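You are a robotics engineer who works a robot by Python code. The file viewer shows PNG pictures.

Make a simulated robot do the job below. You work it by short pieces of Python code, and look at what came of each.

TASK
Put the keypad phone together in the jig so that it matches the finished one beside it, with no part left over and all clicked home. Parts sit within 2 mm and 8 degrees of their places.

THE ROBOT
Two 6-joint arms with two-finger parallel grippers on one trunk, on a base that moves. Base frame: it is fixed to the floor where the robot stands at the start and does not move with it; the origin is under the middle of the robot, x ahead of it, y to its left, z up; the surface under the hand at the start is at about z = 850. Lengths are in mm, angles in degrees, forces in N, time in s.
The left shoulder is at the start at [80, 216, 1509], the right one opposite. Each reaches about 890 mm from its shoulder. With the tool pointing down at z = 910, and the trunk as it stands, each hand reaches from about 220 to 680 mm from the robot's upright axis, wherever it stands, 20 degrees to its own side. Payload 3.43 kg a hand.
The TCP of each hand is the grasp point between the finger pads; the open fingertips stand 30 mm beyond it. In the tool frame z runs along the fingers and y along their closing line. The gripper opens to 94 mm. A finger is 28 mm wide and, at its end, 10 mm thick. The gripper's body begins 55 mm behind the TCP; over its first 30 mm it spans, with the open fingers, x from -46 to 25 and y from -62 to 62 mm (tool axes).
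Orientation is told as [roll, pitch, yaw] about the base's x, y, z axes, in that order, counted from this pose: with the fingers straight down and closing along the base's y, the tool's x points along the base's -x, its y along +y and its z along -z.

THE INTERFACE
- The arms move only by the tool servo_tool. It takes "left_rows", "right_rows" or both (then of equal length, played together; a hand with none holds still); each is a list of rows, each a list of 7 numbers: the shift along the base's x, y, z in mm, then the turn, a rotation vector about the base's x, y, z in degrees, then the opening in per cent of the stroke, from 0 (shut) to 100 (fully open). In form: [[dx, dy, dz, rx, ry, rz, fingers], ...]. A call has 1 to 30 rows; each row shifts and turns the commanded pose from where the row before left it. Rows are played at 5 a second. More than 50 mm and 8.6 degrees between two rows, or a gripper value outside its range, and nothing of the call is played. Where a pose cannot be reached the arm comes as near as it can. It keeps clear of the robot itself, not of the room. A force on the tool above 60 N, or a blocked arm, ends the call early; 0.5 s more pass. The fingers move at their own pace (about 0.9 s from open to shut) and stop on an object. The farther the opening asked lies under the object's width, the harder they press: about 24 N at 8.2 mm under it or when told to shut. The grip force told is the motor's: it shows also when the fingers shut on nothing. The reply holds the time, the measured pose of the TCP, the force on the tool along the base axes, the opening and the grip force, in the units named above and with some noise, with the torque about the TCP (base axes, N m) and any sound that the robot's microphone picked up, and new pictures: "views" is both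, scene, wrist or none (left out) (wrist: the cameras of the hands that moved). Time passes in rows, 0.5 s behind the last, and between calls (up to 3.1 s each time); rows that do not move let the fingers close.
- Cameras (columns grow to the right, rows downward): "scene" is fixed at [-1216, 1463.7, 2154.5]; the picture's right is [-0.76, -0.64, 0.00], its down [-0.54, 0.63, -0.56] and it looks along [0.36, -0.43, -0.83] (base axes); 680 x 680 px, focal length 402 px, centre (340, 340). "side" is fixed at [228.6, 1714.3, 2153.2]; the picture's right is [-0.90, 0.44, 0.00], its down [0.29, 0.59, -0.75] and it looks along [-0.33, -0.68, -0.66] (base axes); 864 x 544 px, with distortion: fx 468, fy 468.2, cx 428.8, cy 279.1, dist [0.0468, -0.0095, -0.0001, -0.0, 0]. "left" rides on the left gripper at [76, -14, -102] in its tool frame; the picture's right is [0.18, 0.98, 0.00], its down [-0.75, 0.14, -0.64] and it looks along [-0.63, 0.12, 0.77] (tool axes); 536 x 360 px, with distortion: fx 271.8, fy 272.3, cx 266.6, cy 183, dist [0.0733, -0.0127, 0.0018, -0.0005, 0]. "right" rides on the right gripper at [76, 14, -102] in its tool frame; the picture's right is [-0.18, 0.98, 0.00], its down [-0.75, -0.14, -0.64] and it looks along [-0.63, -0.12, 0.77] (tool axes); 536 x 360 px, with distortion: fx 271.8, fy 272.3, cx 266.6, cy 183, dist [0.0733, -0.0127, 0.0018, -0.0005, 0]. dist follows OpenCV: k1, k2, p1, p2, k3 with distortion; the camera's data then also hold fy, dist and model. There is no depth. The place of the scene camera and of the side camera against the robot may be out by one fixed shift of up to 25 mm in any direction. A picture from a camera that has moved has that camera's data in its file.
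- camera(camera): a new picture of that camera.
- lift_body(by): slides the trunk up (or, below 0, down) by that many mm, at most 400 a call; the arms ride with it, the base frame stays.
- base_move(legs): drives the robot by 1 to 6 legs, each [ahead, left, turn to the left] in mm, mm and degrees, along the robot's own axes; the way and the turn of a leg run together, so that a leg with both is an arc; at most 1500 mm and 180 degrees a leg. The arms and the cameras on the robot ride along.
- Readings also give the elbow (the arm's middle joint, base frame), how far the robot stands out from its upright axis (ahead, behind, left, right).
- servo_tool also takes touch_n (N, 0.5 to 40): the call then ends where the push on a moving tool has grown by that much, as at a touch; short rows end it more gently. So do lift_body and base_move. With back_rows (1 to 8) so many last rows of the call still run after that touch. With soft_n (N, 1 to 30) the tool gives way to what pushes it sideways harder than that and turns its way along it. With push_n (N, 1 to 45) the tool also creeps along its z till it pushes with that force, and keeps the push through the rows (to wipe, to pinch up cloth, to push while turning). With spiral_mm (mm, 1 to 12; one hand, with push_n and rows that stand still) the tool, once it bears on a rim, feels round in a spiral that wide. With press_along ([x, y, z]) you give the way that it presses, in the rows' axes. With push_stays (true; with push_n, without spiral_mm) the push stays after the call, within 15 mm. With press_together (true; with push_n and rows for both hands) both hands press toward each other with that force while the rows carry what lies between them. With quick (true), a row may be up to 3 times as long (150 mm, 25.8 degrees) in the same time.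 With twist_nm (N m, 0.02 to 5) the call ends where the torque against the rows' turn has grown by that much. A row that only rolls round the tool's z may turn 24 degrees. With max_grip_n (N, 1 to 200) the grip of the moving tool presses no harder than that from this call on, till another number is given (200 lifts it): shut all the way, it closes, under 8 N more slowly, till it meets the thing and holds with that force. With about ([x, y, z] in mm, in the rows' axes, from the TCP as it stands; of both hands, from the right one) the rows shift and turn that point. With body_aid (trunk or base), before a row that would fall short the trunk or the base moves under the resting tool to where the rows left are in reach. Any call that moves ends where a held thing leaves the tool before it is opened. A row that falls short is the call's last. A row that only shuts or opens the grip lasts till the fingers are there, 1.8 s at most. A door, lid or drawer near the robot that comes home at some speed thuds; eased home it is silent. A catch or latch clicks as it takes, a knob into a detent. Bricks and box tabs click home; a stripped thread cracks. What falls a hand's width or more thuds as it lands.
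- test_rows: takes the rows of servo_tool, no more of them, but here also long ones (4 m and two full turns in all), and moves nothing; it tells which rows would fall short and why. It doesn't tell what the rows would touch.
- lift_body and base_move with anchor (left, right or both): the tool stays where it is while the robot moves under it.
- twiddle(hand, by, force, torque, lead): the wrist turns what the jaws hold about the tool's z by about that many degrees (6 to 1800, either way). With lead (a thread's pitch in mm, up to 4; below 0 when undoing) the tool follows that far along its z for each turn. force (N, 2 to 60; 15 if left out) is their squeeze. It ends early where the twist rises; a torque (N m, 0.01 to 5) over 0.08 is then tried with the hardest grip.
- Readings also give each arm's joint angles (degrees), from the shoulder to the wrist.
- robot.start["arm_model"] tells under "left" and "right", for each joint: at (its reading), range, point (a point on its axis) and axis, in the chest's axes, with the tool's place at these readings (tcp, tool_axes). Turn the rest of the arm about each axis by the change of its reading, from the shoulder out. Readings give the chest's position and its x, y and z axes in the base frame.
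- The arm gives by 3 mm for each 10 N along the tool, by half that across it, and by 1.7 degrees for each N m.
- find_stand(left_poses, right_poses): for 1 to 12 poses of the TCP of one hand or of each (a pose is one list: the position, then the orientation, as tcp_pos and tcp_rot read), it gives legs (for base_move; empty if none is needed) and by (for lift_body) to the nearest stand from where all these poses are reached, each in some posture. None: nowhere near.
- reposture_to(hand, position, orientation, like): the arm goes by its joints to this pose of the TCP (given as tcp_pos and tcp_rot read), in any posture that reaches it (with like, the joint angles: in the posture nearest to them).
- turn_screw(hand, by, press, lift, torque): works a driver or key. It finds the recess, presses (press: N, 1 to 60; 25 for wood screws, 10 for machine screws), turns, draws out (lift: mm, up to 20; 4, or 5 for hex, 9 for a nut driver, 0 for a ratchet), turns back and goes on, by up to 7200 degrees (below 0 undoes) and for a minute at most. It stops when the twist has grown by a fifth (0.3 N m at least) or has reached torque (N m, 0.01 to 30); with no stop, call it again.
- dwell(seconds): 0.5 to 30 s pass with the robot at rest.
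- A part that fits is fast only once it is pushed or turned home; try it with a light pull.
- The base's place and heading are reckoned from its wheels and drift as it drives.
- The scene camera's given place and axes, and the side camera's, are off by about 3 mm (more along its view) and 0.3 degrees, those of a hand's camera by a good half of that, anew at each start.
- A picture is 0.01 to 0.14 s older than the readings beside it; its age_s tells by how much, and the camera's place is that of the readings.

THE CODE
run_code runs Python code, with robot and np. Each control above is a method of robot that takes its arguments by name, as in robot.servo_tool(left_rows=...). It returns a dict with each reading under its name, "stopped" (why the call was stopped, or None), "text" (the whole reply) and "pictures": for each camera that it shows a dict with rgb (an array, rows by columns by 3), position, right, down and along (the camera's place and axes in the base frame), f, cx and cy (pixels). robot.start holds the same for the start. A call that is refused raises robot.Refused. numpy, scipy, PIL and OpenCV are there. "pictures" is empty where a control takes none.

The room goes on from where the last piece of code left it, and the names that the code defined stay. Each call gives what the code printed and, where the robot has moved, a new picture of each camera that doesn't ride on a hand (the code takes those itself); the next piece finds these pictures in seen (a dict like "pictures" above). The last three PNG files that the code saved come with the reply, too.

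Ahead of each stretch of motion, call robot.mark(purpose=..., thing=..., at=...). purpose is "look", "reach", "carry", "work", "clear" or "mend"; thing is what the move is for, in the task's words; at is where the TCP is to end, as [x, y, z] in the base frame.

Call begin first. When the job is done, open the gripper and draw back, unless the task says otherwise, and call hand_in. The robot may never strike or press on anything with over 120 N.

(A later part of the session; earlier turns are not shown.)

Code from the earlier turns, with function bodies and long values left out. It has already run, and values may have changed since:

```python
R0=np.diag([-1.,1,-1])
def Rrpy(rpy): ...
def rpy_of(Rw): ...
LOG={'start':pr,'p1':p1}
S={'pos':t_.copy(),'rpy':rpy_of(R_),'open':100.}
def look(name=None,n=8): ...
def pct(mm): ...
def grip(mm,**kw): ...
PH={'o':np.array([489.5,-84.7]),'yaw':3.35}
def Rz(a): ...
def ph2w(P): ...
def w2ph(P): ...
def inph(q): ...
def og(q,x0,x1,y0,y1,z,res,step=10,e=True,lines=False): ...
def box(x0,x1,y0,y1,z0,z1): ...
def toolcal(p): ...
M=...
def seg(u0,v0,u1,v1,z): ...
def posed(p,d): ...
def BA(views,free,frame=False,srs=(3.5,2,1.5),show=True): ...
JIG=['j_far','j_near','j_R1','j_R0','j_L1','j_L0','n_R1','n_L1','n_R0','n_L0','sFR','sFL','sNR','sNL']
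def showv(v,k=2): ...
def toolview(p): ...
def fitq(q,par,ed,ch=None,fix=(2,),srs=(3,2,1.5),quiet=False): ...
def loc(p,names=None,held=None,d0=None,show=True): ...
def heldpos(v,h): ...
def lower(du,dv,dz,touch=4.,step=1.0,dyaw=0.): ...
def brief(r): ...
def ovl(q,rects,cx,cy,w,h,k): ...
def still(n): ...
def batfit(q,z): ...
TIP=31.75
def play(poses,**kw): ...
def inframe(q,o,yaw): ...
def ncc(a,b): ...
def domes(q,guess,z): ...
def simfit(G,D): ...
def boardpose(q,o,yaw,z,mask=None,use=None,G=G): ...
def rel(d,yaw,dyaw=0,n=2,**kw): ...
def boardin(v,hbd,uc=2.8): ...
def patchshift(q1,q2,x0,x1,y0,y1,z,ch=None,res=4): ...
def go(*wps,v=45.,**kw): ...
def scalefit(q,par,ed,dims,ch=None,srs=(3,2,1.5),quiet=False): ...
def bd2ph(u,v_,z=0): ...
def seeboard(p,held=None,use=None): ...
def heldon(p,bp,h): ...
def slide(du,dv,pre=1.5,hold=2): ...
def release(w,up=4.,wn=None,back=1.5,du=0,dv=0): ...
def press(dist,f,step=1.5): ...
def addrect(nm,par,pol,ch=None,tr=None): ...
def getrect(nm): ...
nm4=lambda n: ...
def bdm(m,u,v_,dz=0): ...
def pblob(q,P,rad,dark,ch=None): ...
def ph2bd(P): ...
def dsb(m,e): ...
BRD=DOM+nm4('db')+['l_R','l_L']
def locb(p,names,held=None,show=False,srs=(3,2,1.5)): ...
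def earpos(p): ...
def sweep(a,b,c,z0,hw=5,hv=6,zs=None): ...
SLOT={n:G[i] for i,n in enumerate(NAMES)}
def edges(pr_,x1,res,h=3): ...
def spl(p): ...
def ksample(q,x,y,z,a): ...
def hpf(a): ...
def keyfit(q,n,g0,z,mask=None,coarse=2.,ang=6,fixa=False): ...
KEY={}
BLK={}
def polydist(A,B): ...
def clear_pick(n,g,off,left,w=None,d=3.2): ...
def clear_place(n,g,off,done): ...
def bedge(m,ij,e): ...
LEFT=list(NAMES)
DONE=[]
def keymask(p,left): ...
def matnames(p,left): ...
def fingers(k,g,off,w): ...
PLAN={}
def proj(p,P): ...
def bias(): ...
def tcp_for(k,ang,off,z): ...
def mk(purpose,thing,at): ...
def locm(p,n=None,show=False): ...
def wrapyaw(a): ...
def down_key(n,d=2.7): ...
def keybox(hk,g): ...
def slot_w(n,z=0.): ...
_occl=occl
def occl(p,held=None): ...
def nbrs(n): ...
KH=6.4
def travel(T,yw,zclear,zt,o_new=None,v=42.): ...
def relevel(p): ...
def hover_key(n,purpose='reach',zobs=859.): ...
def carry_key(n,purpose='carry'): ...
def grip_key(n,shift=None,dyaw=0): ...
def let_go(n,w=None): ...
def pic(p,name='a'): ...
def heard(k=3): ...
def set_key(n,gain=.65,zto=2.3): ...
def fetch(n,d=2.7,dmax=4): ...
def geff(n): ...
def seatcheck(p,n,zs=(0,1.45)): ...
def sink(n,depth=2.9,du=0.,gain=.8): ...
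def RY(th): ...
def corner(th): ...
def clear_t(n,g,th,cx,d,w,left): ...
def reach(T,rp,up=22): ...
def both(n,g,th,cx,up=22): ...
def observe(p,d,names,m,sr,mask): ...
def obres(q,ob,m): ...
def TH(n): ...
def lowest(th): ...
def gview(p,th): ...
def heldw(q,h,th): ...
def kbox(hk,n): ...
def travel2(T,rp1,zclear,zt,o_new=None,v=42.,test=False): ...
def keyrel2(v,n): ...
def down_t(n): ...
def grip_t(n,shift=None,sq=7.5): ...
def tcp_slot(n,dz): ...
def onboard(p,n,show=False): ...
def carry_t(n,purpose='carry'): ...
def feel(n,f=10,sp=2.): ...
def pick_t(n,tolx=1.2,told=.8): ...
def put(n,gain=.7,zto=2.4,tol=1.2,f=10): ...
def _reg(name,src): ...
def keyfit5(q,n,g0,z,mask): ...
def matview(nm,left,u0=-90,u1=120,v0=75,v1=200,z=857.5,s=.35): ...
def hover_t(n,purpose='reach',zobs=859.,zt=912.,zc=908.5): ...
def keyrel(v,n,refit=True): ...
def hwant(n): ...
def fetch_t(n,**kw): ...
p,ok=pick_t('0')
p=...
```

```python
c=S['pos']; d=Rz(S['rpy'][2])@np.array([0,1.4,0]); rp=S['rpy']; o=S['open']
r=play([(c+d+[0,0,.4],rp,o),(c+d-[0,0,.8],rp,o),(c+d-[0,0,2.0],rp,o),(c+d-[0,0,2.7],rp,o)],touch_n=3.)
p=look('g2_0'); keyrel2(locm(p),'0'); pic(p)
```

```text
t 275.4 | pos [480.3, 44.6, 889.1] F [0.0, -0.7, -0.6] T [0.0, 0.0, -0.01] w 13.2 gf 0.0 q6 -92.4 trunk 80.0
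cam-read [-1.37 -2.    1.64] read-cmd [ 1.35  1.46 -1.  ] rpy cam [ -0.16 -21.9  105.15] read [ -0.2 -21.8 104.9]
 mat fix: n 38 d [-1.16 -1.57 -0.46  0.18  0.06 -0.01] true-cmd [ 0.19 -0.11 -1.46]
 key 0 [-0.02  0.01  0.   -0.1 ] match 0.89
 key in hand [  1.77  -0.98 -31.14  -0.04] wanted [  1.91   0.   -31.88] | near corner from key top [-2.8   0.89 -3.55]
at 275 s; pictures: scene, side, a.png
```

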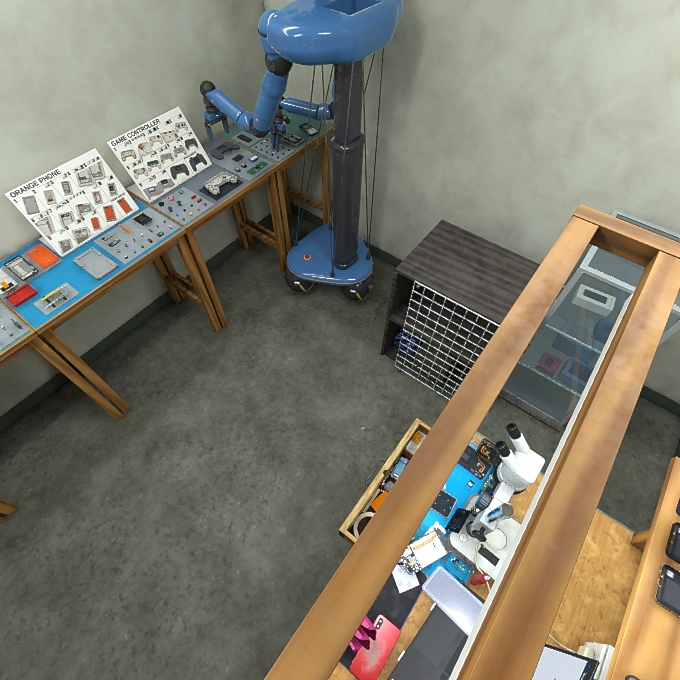

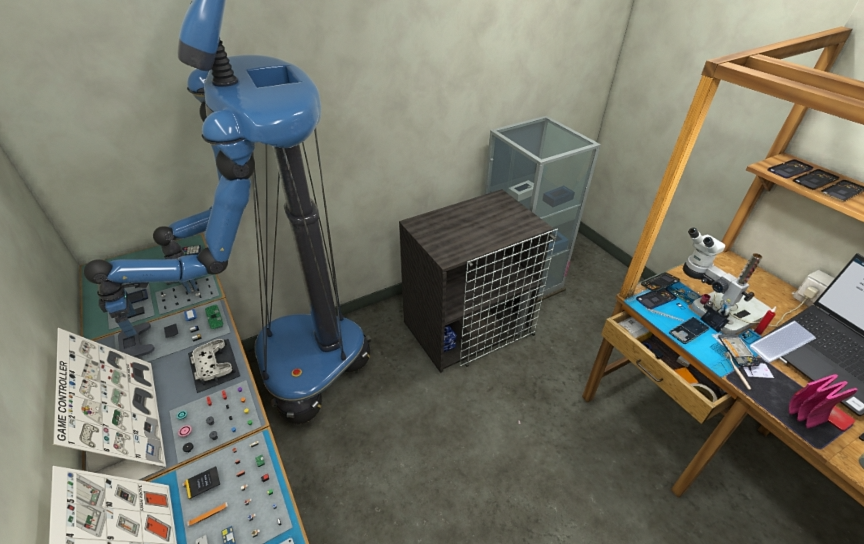

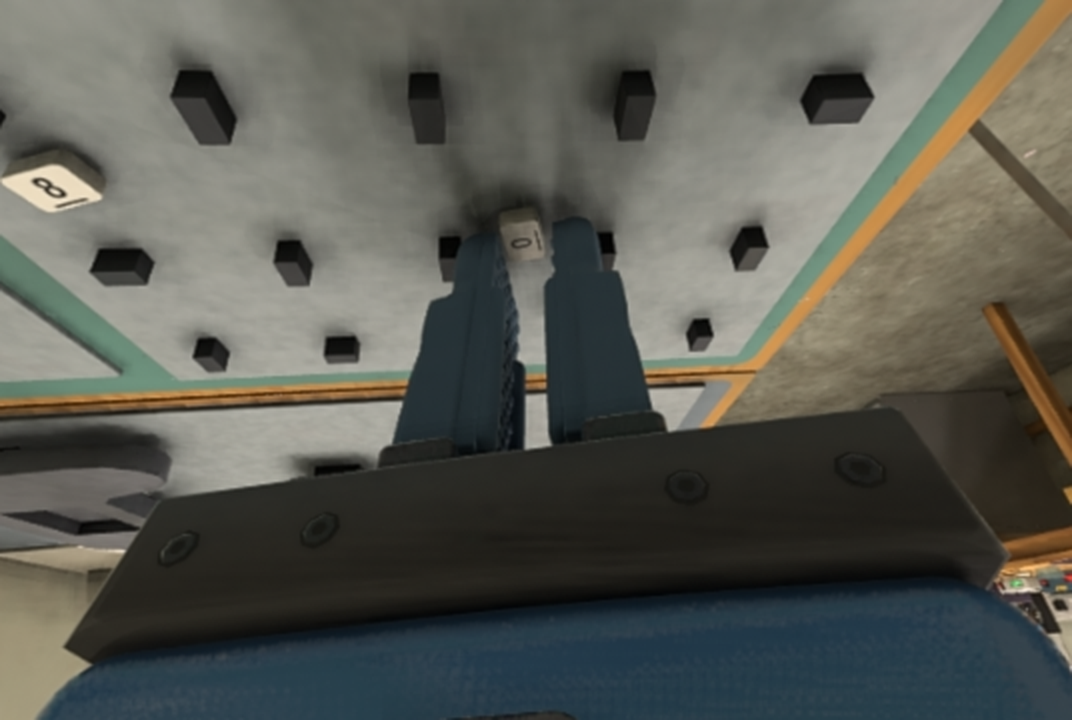

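```python
p=grip_t('0'); p=carry_t('0'); pic(p)
```

```text
t 276.9 | pos [478.2, 43.8, 888.4] F [-0.1, 0.0, 0.5] T [-0.02, -0.02, 0.0] w 8.7 gf 16.9 q6 -92.5 trunk 80.0
cam-read [ 0.49 -1.69  2.45] read-cmd [-0.75  0.66 -1.7 ] rpy cam [ -0.12 -21.91 105.13] read [ -0.2 -21.8 104.9]
 width 8.7 held [  1.97  -0.   -30.99 -91.44] match 0.85 corner from key top [-3.05  0.   -3.69]
t 279.2 | pos [437.4, -88.8, 912.0] F [-0.3, 0.2, 0.4] T [0.01, 0.05, 0.0] w 8.7 gf 16.8 q6 -98.6 trunk 80.0
cam-read [0.13 0.15 0.25] read-cmd [-0.77 -0.09 -1.03] rpy cam [ -0.13 -22.12  93.42] read [ -0.1 -21.9  93.4]
 board [-2.52  0.62 -0.16] n 26 ['KEND', 'KCALL', 'K9', 'K6', 'K#', 'K4', 'K1', 'K3', 'K5', 'KOK'] | slip [-0.03 -0.01  2.4 ] 0.92 | KEY OFF SEAT [-1.09  0.06  8.72] yaw 0.36 | true-cmd [-0.83 -0.12 -1.35]
at 279 s; pictures: scene, side, a.png
```

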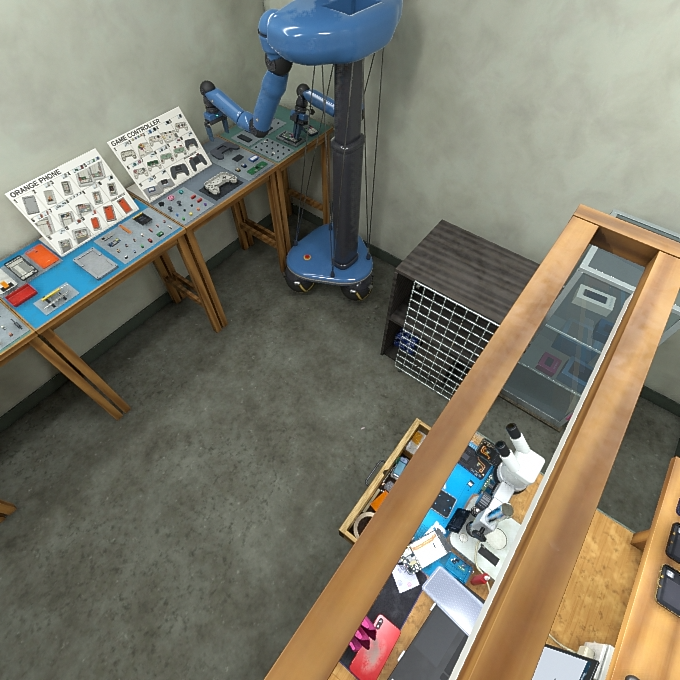

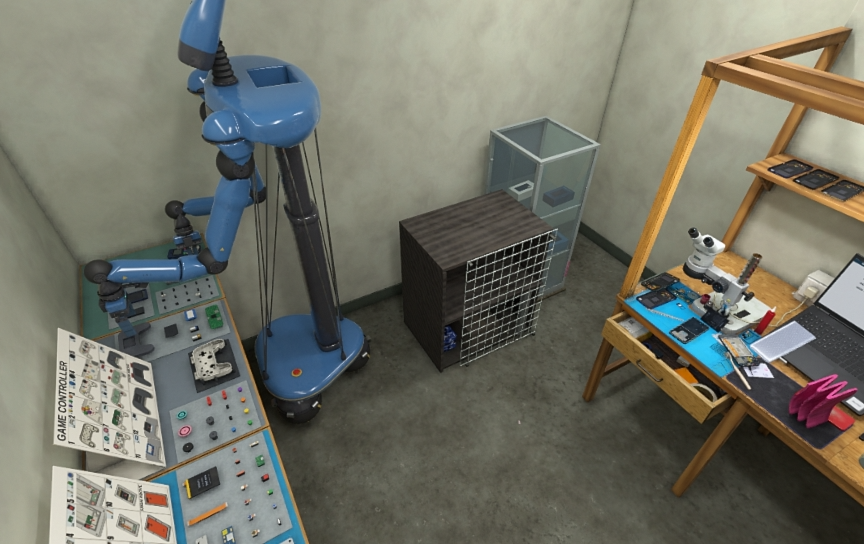

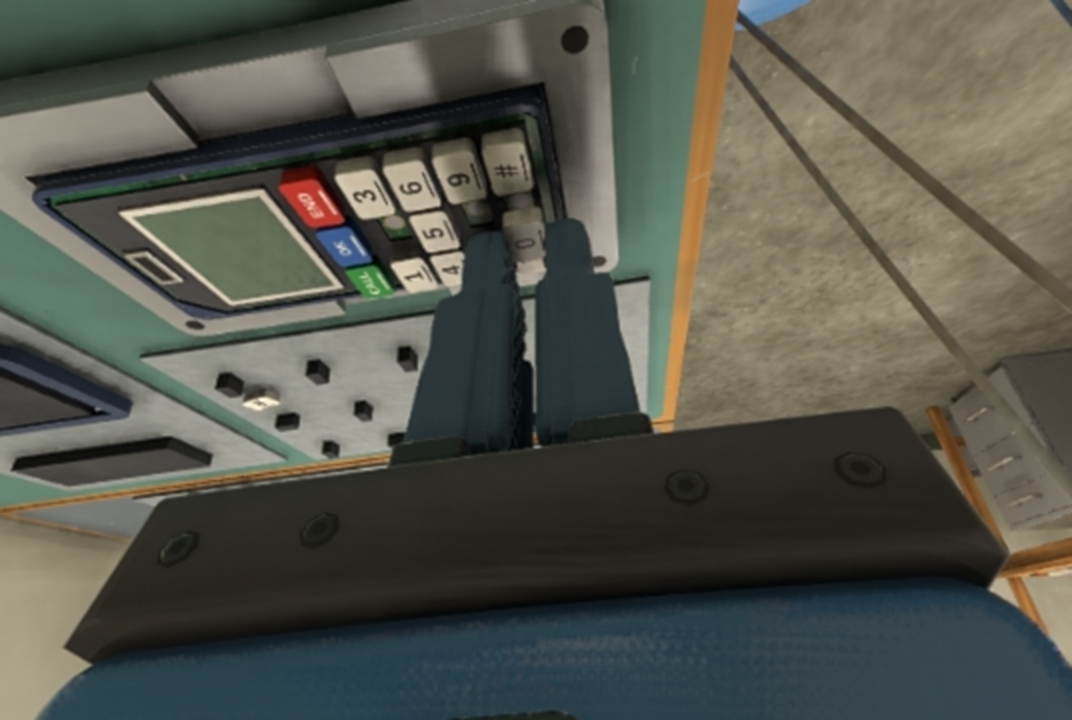

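```python
p=put('0',.75); pic(p)
```

```text
t 280.3 | pos [439.7, -88.5, 906.8] F [0.1, 0.0, 0.5] T [0.0, 0.0, 0.04] w 8.7 gf 16.6 q6 -97.8 trunk 80.0
cam-read [ 0.23 -2.14 -0.77] read-cmd [0.71 0.2  0.08] rpy cam [ -0.21 -22.1   93.59] read [ -0.1 -21.9  93.4]
 board [-2.47  0.58 -0.2 ] n 25 ['KEND', 'KCALL', 'K9', 'K6', 'K#', 'K1', 'K3', 'K5', 'KOK'] | slip [-0.03  0.01  2.72] 0.93 | KEY OFF SEAT [ 1.08 -0.31  3.31] yaw 0.39 | true-cmd [ 0.6  -0.37 -0.44]
t 281.9 | pos [439.6, -88.8, 903.8] F [-1.1, -0.8, 1.5] T [0.0, 0.06, 0.01] w 8.7 gf 16.9 q6 -97.3 trunk 80.0
   >> the right tool went since the first touch: [-1.3, -0.4, -0.6] | heard: snap | stopped in row 2 (right hand): it sank and bears again, or is held from two sides; the commanded pose is now the measured one
cam-read [-2.02  0.38  0.98] read-cmd [0. 0. 0.] rpy cam [-6.000e-02 -2.214e+01  9.342e+01] read [  0.  -22.1  93.4]
 board [-2.49  0.61 -0.19] n 24 ['KEND', 'KCALL', 'K9', 'K6', 'K#', 'K1', 'K3', 'K5', 'KOK'] | slip [-0.02  0.02  2.25] 0.92 | KEY OFF SEAT [-0.09 -0.53  0.32] yaw 0.36 | true-cmd [-1.16 -0.56 -0.51]
SNAP True
at 282 s; pictures: scene, side, a.png
```

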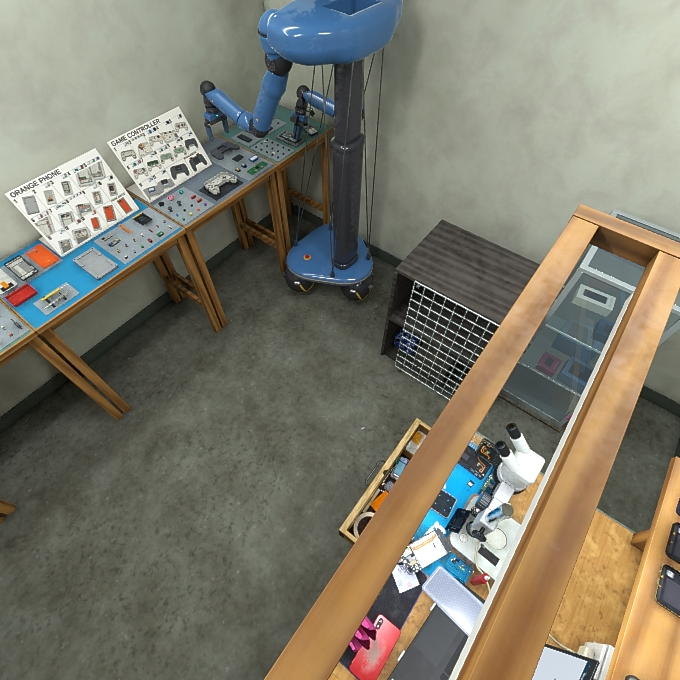

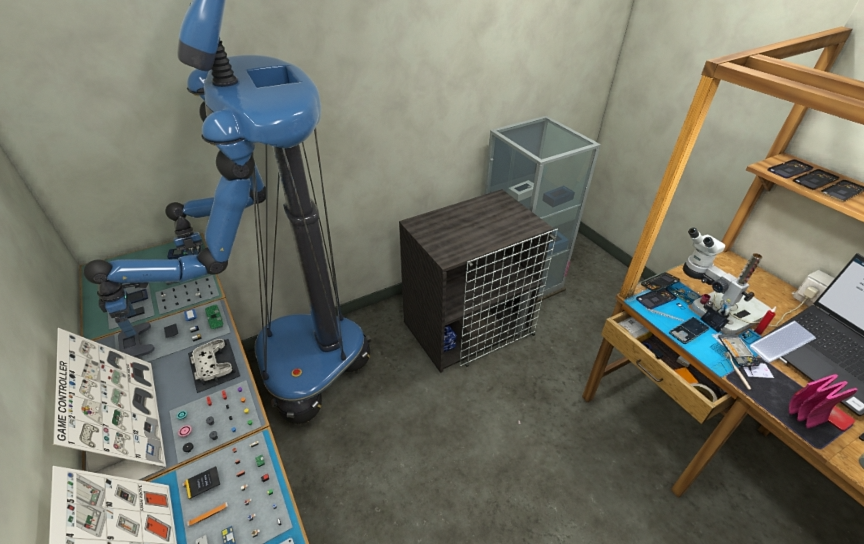

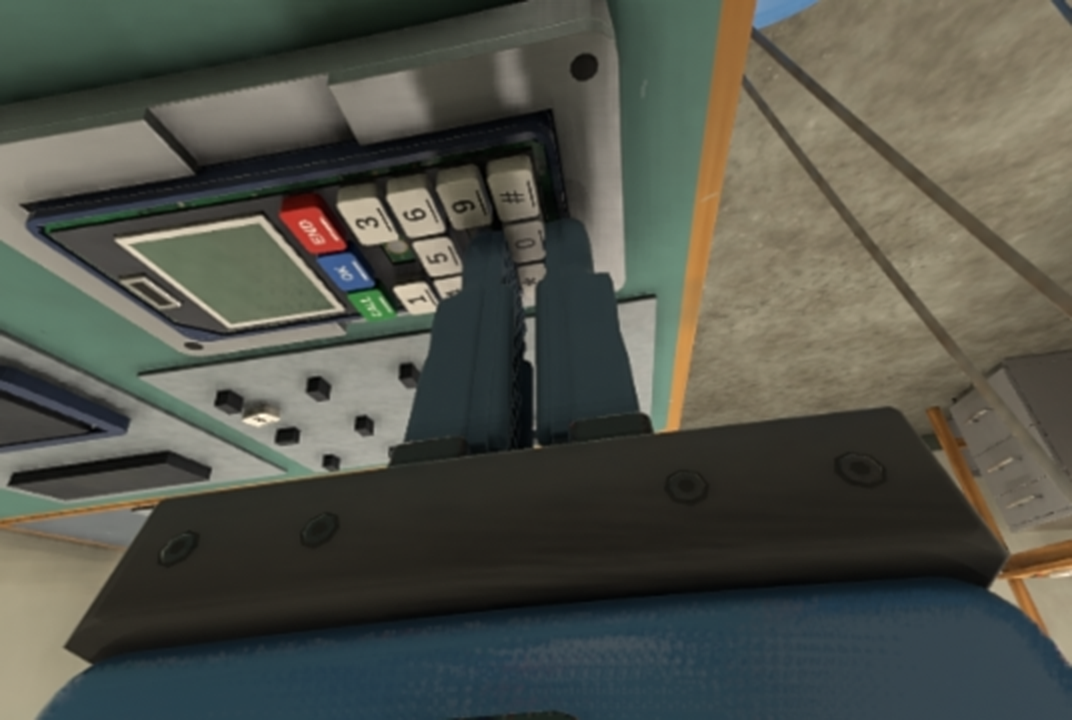

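```python
for n in('2','8'):
    print(n,np.round(KEY[n],1),[(th,cx,clear_t(n,0,th,cx,2.0,19.,LEFT)) for th in(12,15,20,25,30) for cx in(-1.5,-3.)])
both('2',0,20,-2,20); both('2',0,28,-2,20); both('8',0,15,-2,20); both('8',0,20,-2,20)
for nm in('g2_0','h_5','c_0','h_OK'):
    im,q=matview(nm,LEFT+['0'])
    print(nm,[(n,np.round(keyfit(q,n,KEY[n][[0,1,3]],KEY[n][2],occl(LOG[nm]),coarse=1.5,ang=4)[0]-KEY[n],1),keyfit(q,n,KEY[n][[0,1,3]],KEY[n][2],occl(LOG[nm]),coarse=1.5,ang=4)[1]) for n in('2','8')])
print(BLK[(1,2)],BLK[(4,0)])
```

```text
2 [-19.7 167.4 857.5  73.9] [(12, -1.5, (-3.0, 'b12')), (12, -3.0, (-3.0, 'b12')), (15, -1.5, (-3.0, 'b12')), (15, -3.0, (-2.4, 'b12')), (20, -1.5, (-0.0, 'b12')), (20, -3.0, (1.5, 'b12')), (25, -1.5, (2.4, 'b12')), (25, -3.0, (3.9, 'b12')), (30, -1.5, (4.1, 'b12')), (30, -3.0, (5.6, 'b12'))]
8 [ 96.1 110.5 857.5 -72.4] [(12, -1.5, (4.6, 'b40')), (12, -3.0, (5.1, 'b40')), (15, -1.5, (5.8, 'b40')), (15, -3.0, (6.2, 'b40')), (20, -1.5, (7.0, 'b40')), (20, -3.0, (7.7, 'b40')), (25, -1.5, (8.2, 'b40')), (25, -3.0, (9.2, 'b40')), (30, -1.5, (9.3, 'b40')), (30, -3.0, (10.5, 'b40'))]
2 0 20 pick every row is in reach | slot every row is in reach
2 0 28 pick every row is in reach | slot every row is in reach
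8 0 15 pick every row is in reach | slot every row is in reach
8 0 20 pick every row is in reach | slot every row is in reach
g2_0 [('2', array([-1.5, -1.5,  0. , -4. ]), -0.0), ('8', array([-0.1,  0.1,  0. , -0.1]), 0.97)]
h_5 [('2', array([ 0.2, -0.1,  0. ,  0.2]), 0.9), ('8', array([-0.1,  0.2,  0. ,  1.1]), 0.75)]
c_0 [('2', array([-1.5, -1.5,  0. , -4. ]), -0.0), ('8', array([-0.1,  0.1,  0. , -2.5]), 0.61)]
h_OK [('2', array([ 0.4,  0.2,  0. , -1.3]), 0.98), ('8', array([ 0.1,  0.6,  0. , -0.4]), 0.95)]
[-26.1 185.  859.    0.    6.   10. ] [ 99.9  93.  859.    0.    6.   10. ]
at 282 s; pictures: scene, side
```

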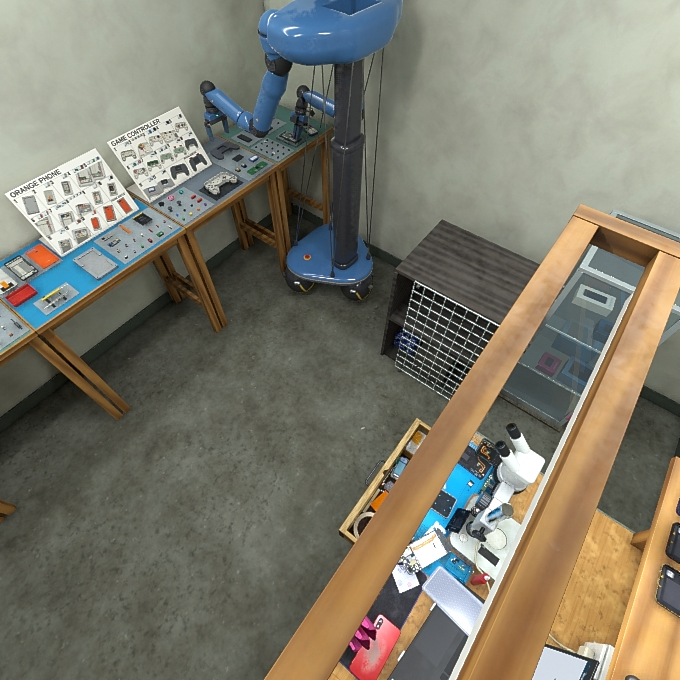

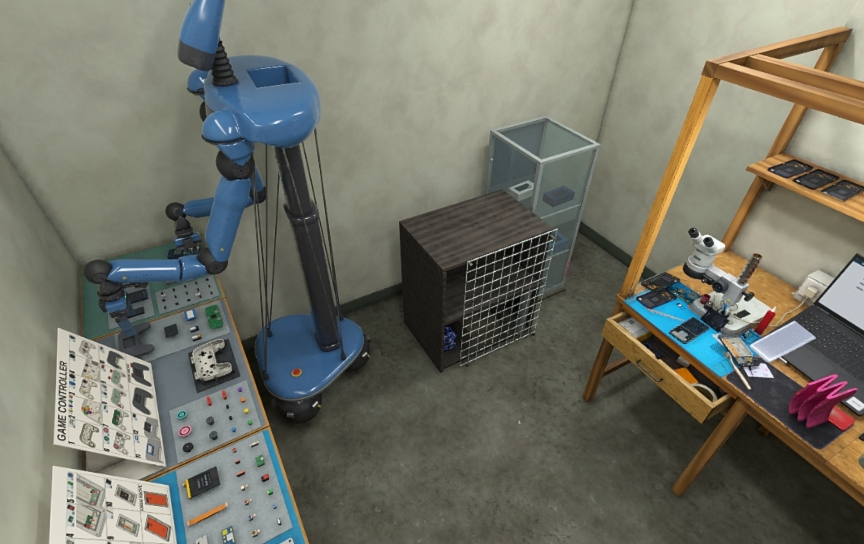

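```python
PLAN['2']=dict(g=0,dy=0,th=23,cx=-2.0,d=2.1,w=19.5,off=0); PLAN['8']=dict(g=0,dy=0,th=16,cx=-2.2,d=2.0,w=19.5,off=0)
let_go('0',13.5)
p=hover_t('2')
if S['match']>.75 and np.abs(S['h'][:2]-hwant('2')[:2]).max()<3.5: p=down_t('2')
pic(p)
```

```text
t 282.8 | pos [441.2, -88.2, 903.2] F [0.1, -0.6, 0.4] T [-0.02, 0.02, 0.0] w 14.2 gf 0.2 q6 -97.2 trunk 80.0
t 285.0 | pos [462.2, 81.5, 895.6] F [0.3, -0.7, -1.1] T [0.0, -0.02, -0.06] w 20.0 gf 0.0 q6 -82.1 trunk 80.0
[]
cam-read [-1.11 -0.9   1.56] read-cmd [ 1.13  1.44 -2.1 ] rpy cam [-7.000e-02 -2.281e+01  7.729e+01] read [  0.  -22.6  77.3]
 mat fix: n 29 d [-0.42 -1.44  0.44  0.2  -0.01  0.03] true-cmd [ 0.71  0.   -1.66]
 key 2 [ 0.12 -0.17  0.   -0.11] match 0.96
 key in hand [ 1.230e+00  5.200e-01 -3.854e+01 -3.000e-02] wanted [  1.52   0.   -32.6 ] | near corner from key top [-1.7  -0.54  3.84]
 relevel [-0.04  0.29  0.01]
t 286.1 | pos [462.2, 80.8, 891.0] F [0.3, 0.6, -0.1] T [0.04, 0.0, 0.02] w 20.0 gf 0.0 q6 -81.0 trunk 80.0
cam-read [-1.31 -1.21  1.15] read-cmd [ 1.39  0.91 -0.02] rpy cam [-4.000e-02 -2.281e+01  7.726e+01] read [  0.  -22.9  77.2]
 mat fix: n 32 d [-0.71 -1.31 -0.85  0.25 -0.04  0.07] true-cmd [ 0.68 -0.4  -0.87]
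 key 2 [-0.02 -0.05  0.    0.43] match 0.96
 key in hand [  1.79   0.38 -32.65  -0.04] wanted [  1.52   0.   -32.6 ] | near corner from key top [-2.24 -0.39 -2.04]
at 286 s; pictures: scene, side, a.png
```

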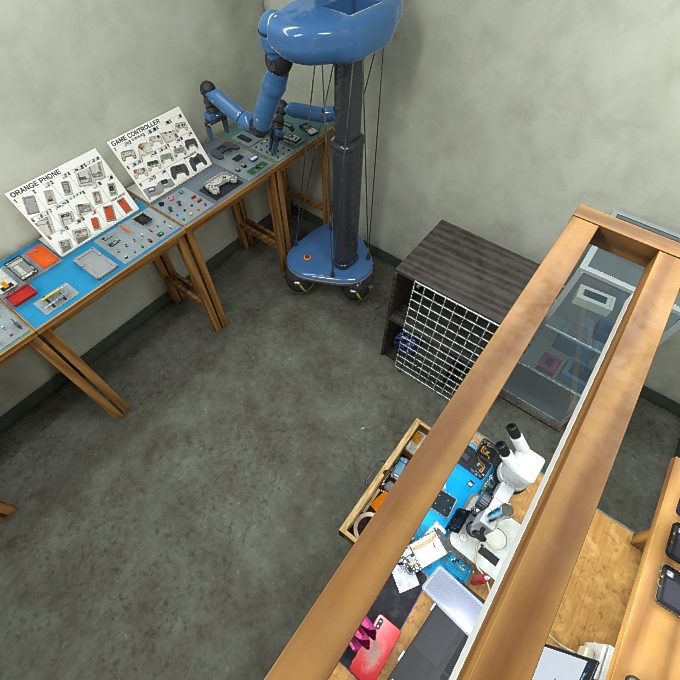

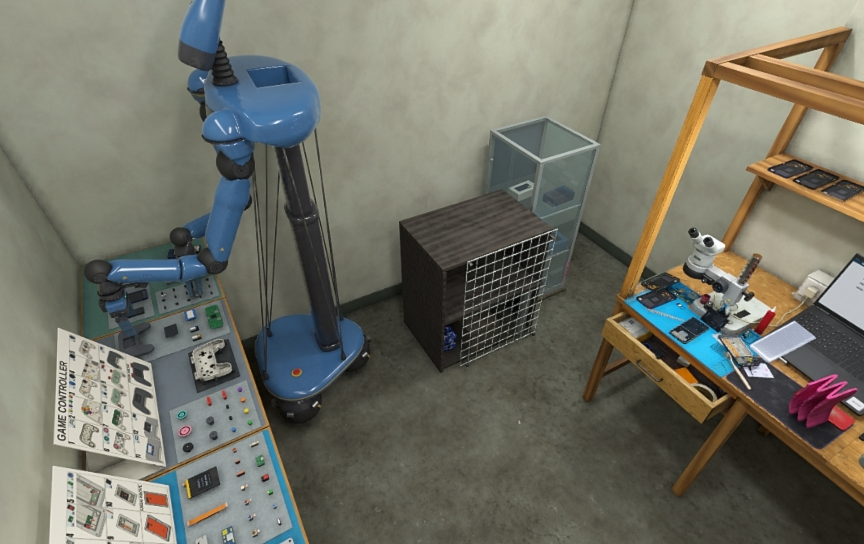

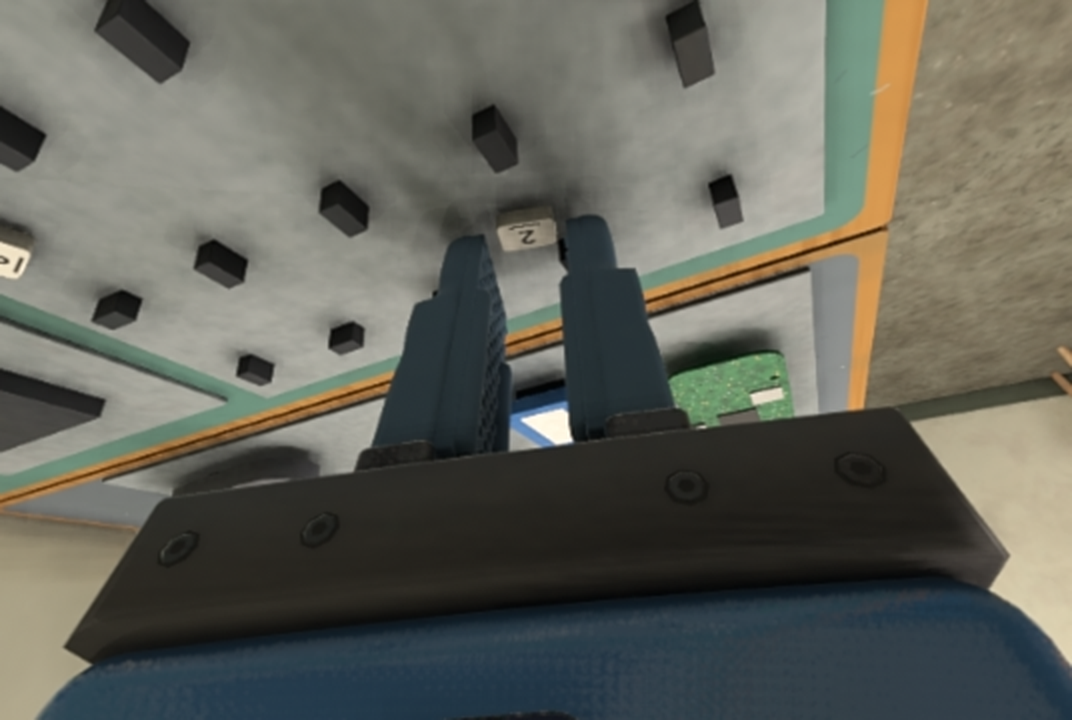

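```python
p=grip_t('2',sq=6.); print(S['r']['right_finger_force'])
if S['r']['right_gripper_width']>13.3: p=carry_t('2')
pic(p)
```

```text
t 287.1 | pos [462.2, 80.8, 891.0] F [-0.1, 0.2, 0.2] T [0.0, 0.02, 0.01] w 14.2 gf 13.1 q6 -80.4 trunk 80.0
cam-read [-0.33 -1.24  1.19] read-cmd [ 1.39  0.91 -0.02] rpy cam [ -0.43 -23.31  77.44] read [ -0.4 -23.2  77.2]
 width 14.2 held [  1.52   0.18 -32.35   0.55] match 0.94 corner from key top [-2.   -0.18 -2.34]
13.1
t 290.8 | pos [474.1, -82.7, 915.1] F [-0.3, 0.7, -1.0] T [-0.01, -0.01, 0.01] w 14.2 gf 13.4 q6 -82.0 trunk 80.0
cam-read [-1.03 -0.75 -0.07] read-cmd [1.82 2.11 0.66] rpy cam [ -0.27 -23.35   2.92] read [ -0.2 -23.3   2.9]
 board [-2.22  0.37 -0.07] n 21 ['K9', 'K*', 'K6', 'K#', 'K7', 'K4', 'K1', 'K3', 'K5', 'K0'] | slip [ 0.02 -0.   -0.23] 0.92 | KEY OFF SEAT [0.2  1.64 9.64] yaw -0.4 | true-cmd [ 0.63  1.25 -0.49]
 relevel [-0.24 -0.32 -0.25]
at 291 s; pictures: scene, side, a.png
```

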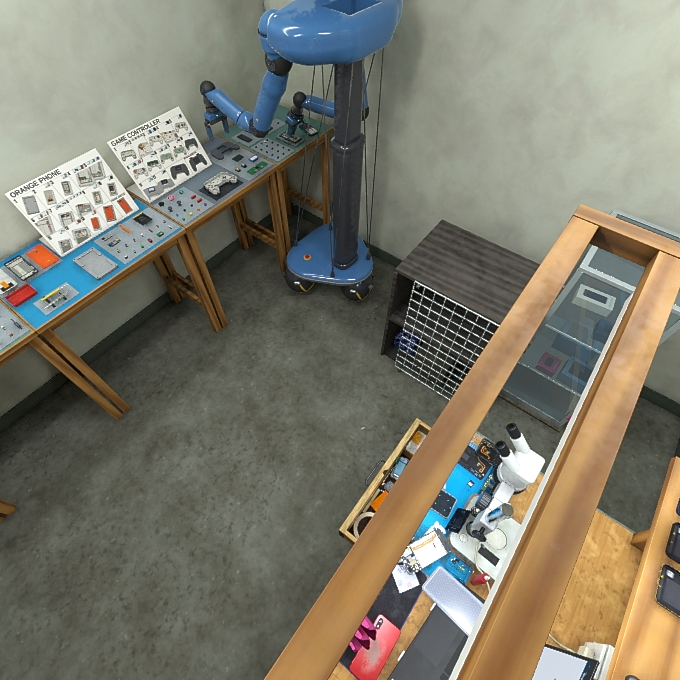

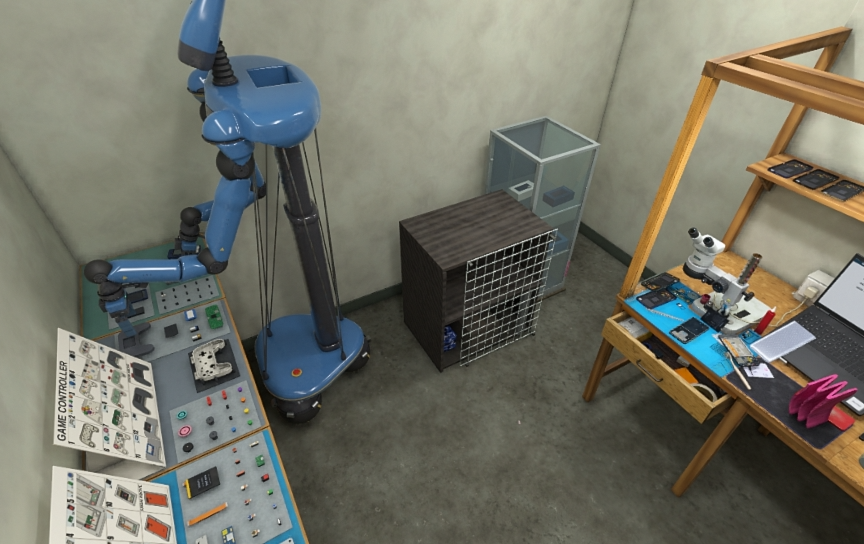

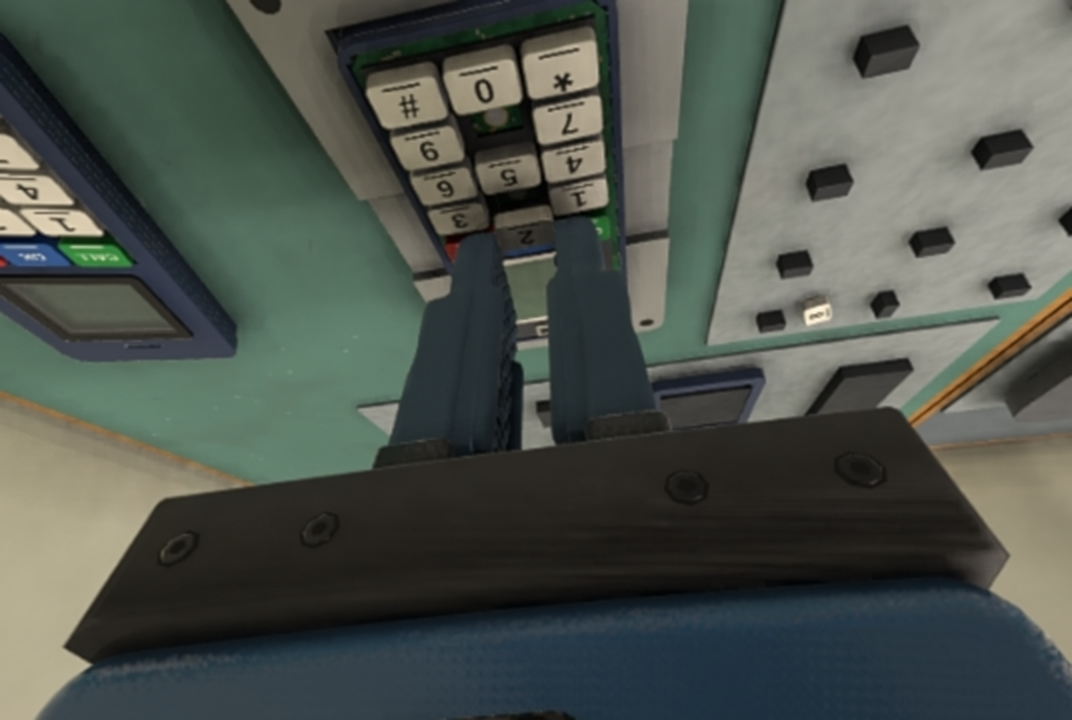

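```python
p=set_key('2',.75,zto=3.0); pic(p)
```

```text
t 292.1 | pos [472.7, -84.8, 907.7] F [0.9, 0.4, -0.4] T [-0.02, -0.01, 0.0] w 14.2 gf 13.9 q6 -80.6 trunk 80.0
cam-read [ 0.77 -0.73  1.31] read-cmd [ 0.5   1.25 -0.11] rpy cam [ -0.33 -23.33   3.04] read [ -0.3 -23.4   3.1]
 board [-2.3   0.42 -0.05] n 19 ['K9', 'K*', 'K6', 'K#', 'K7', 'K4', 'K5', 'KOK', 'K0'] | slip [-0.05  0.01  0.07] 0.93 | KEY OFF SEAT [-0.08 -0.29  2.53] yaw -0.33 | true-cmd [ 0.47  0.59 -0.96]
at 292 s; pictures: scene, side, a.png
```

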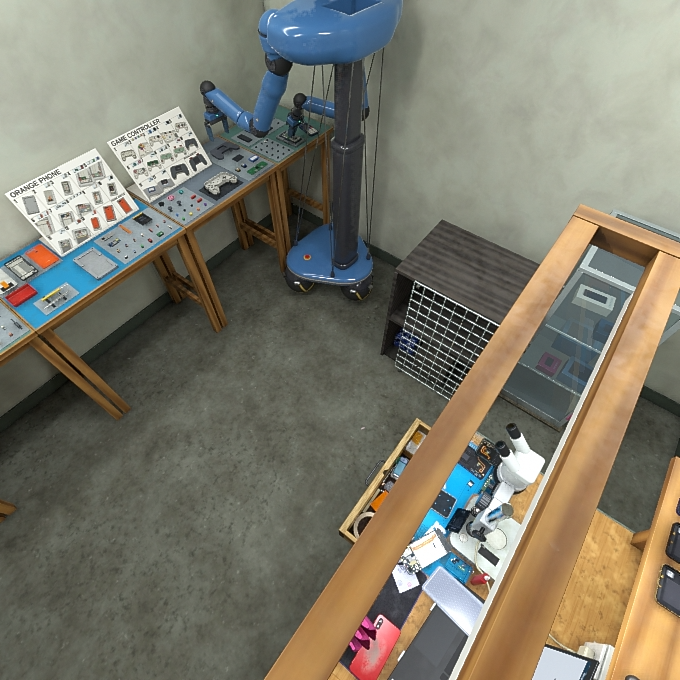

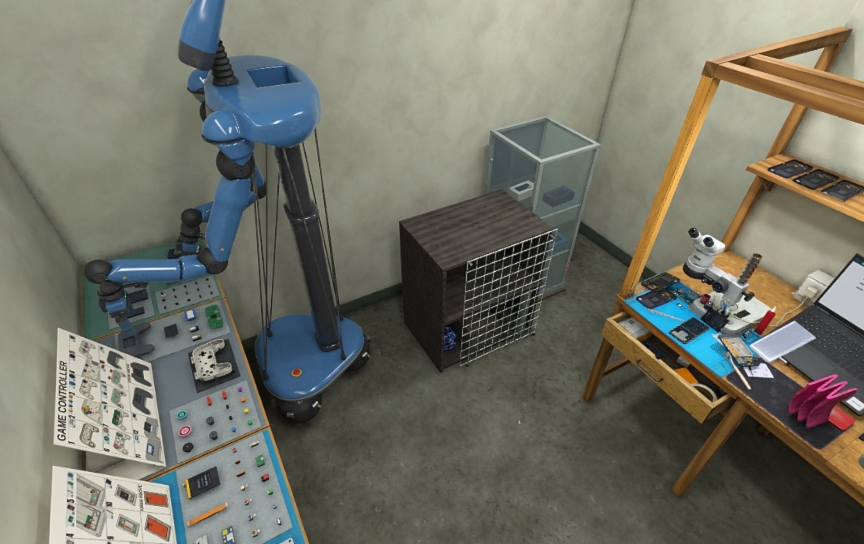

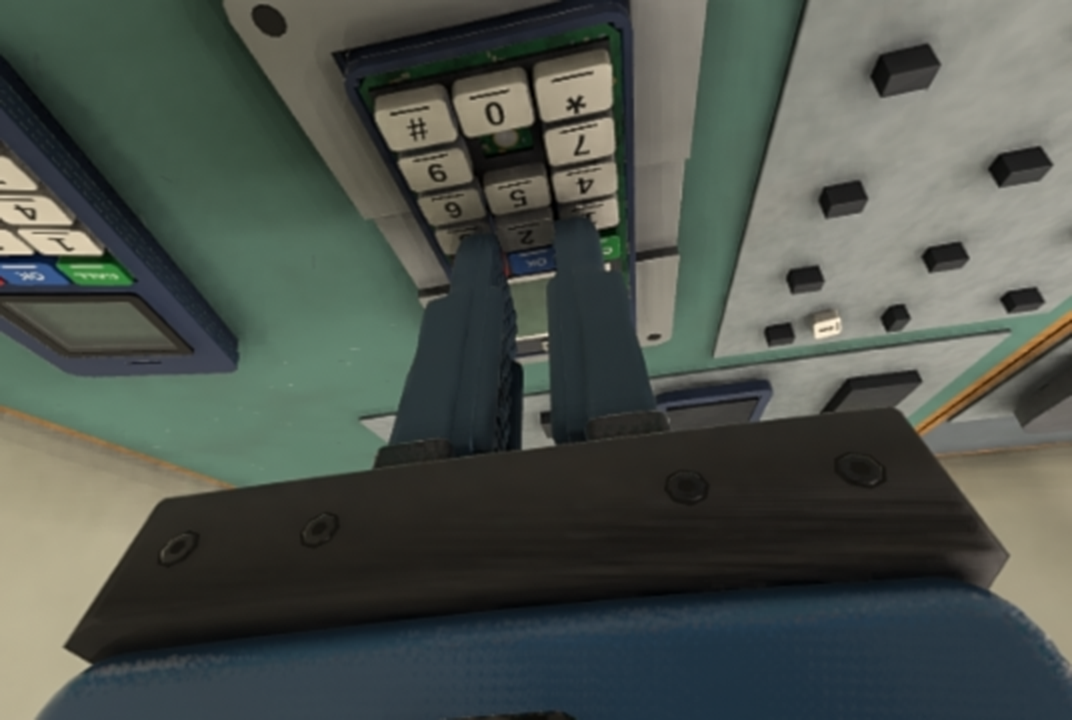

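```python
def seatcheck(p,n,zs=(0,1.45)):
    p['heldbox']=None
    v=dict(p=p,names=JIG+BRD+['K'+m for m in DONE if m!=n],held=None); BA([v],[],srs=(3,2),show=False); BA([v],['bx','by','ba'],srs=(1.5,1.5),show=False); q=v['q']=posed(p,v['d']); S['v']=v
    c=w2ph(slot_w(n,KH)); out=[]
    for dz in zs:
        k2,s_=keyfit(inph(q),n,np.r_[c[:2],M['ba']],c[2]+dz,_occl(p),coarse=2,ang=4)
        e=ph2bd(k2[:3])-np.r_[SLOT[n],KH]; out.append((e,k2[3]-M['ba'],s_)); print('  if dz',dz,'key off seat',np.round(e,2),'yaw',round(k2[3]-M['ba'],1),'match',s_)
    cr=ph2bd(w2ph(q['T']+q['TR']@np.array([14,0,TIP])))-np.r_[SLOT[n],KH]
    print('  board',np.round([M['bx'],M['by'],M['ba']],2),'pad corner from seated key top',np.round(cr,2),'rpy',np.round(rpy_of(q['TR'])-[0,0,PH['yaw']+M['ba']],2))
    S['seat']=out; S['cr']=cr; return out
mk('work','key 2',tcp_slot('2',0)[0])
play([(S['pos'],S['rpy'],pct(18.3))]); print(heard(1))
p=look('d_2'); seatcheck(p,'2'); pic(p)
```

```text
t 292.9 | pos [472.9, -84.8, 907.5] F [0.5, -0.1, 0.5] T [0.0, -0.02, 0.02] w 18.2 gf 0.1 q6 -80.6 trunk 80.0
[]
cam-read [ 0.73 -0.66  1.25] read-cmd [ 0.7   1.25 -0.31] rpy cam [ -0.35 -23.3    3.04] read [ -0.2 -23.2   3. ]
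  if dz 0 key off seat [-0.02  0.36 -0.  ] yaw -0.4 match 0.94
  if dz 1.45 key off seat [-1.67  0.58  1.45] yaw -0.2 match 0.93
  board [-2.33  0.47 -0.02] pad corner from seated key top [-1.86 -0.54 -0.04] rpy [ -0.14 -23.56  -0.39]
at 293 s; pictures: scene, side, a.png
```

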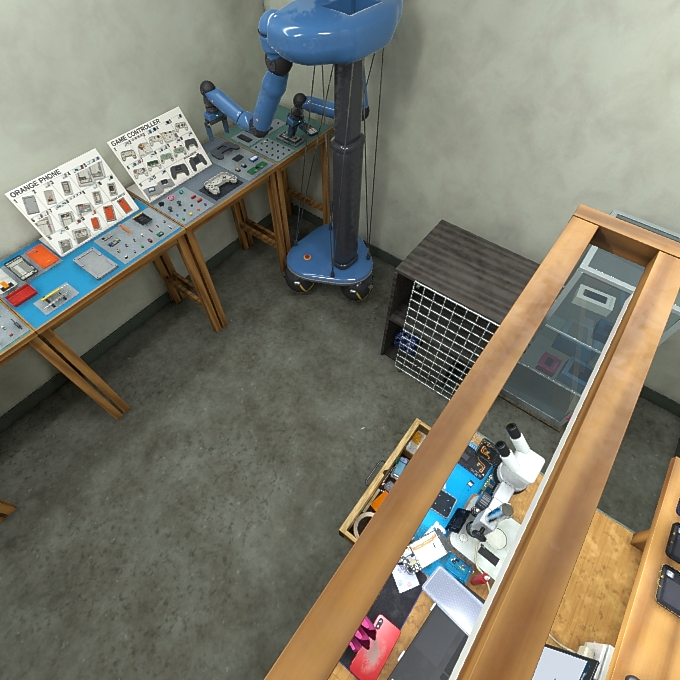

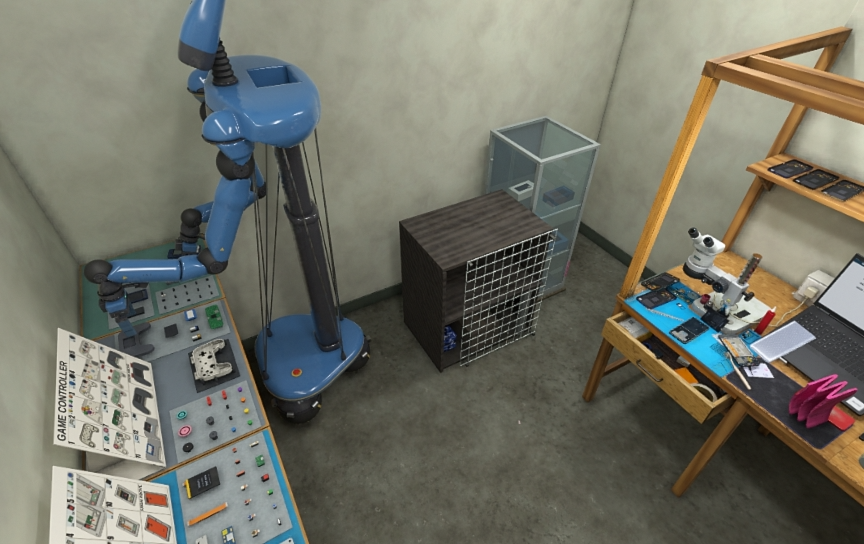

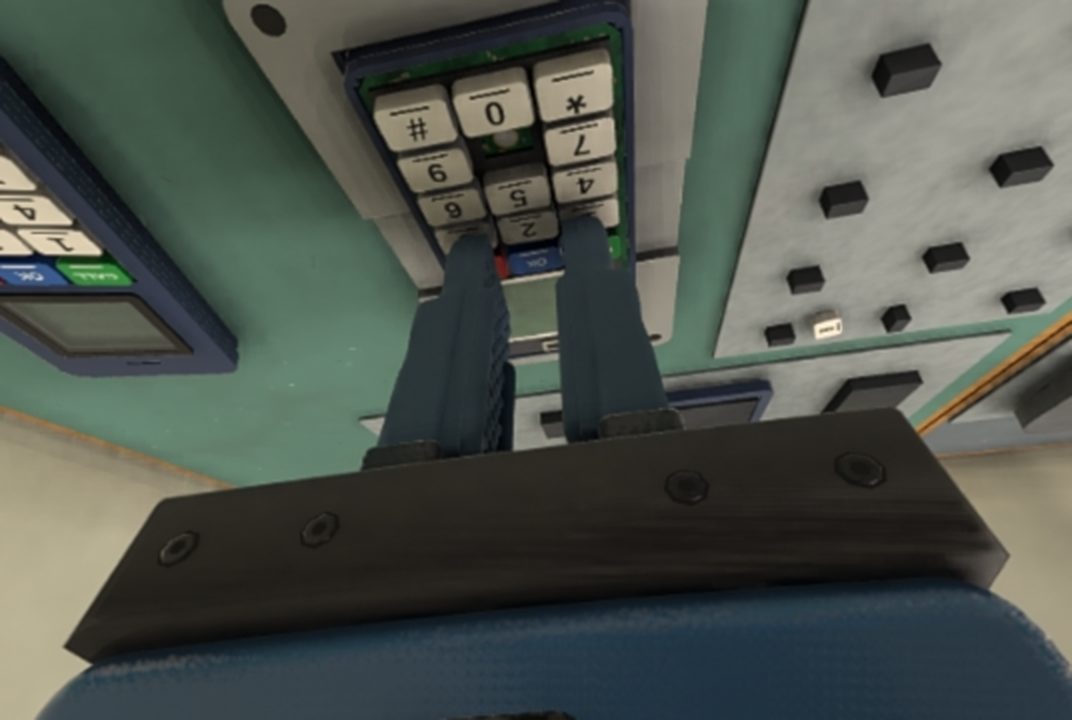

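```python
def tip_press(n,f=10,roll=5.):
    q=S['v']['q']; err=q['T']-S['pos']; c=S['pos'].copy(); o=S['open']; rp0=S['rpy'].copy(); rp=rp0+[roll,0,0]
    tip=Rrpy(rp)@np.array([14,-11.3,TIP]) if abs(np.linalg.det(Rrpy(rp))-1)<1e-6 and Rrpy([0,0,0])[2,2]<0 else Rrpy(rp)@R0@np.array([14,-11.3,TIP])
    P=ph2w(bdm(M,SLOT[n][0]-.3,SLOT[n][1]-2.,KH)); T=P-tip-err
    mk('work','key '+n,T+err); up=max(0,2.3-S['cr'][2])
    ps=[(c+[0,0,up],rp0,o),((c+[0,0,up]+T+[0,0,2.6])/2+[0,0,.5],(rp0+rp)/2,pct(2)),(T+[0,0,2.6],rp,pct(2)),(T+[0,0,2.],rp,pct(2))]
    ps+=[(T+[0,0,z],rp,pct(2)) for z in (.6,-1.,-2.6,-4.2,-5.8)]
    print(np.round(T-c,2))
    r=play(ps,touch_n=f); S['snap']='heard: snap' in r['text']; S['Tp']=T
    p=look('t_'+n); seatcheck(p,n,(0,)); return p
p=tip_press('2'); print(S['snap']); pic(p)
```

```text
[1.05 7.14 0.81]
t 294.9 | pos [474.3, -76.4, 906.3] F [-1.3, 0.4, 9.9] T [-0.02, 0.05, 0.04] w 1.9 gf 0.0 q6 -77.5 trunk 80.0
cam-read [-0.1  -2.5   0.57] read-cmd [1.05 2.51 3.49] rpy cam [  4.59 -23.47   3.46] read [  4.6 -23.3   3.4]
  if dz 0 key off seat [-0.25  0.43 -0.  ] yaw -3.1 match 0.92
  board [-2.54  0.42 -0.02] pad corner from seated key top [-0.51  9.59 -0.5 ] rpy [  4.73 -23.6    0.  ]
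False
at 295 s; pictures: scene, side, a.png
```

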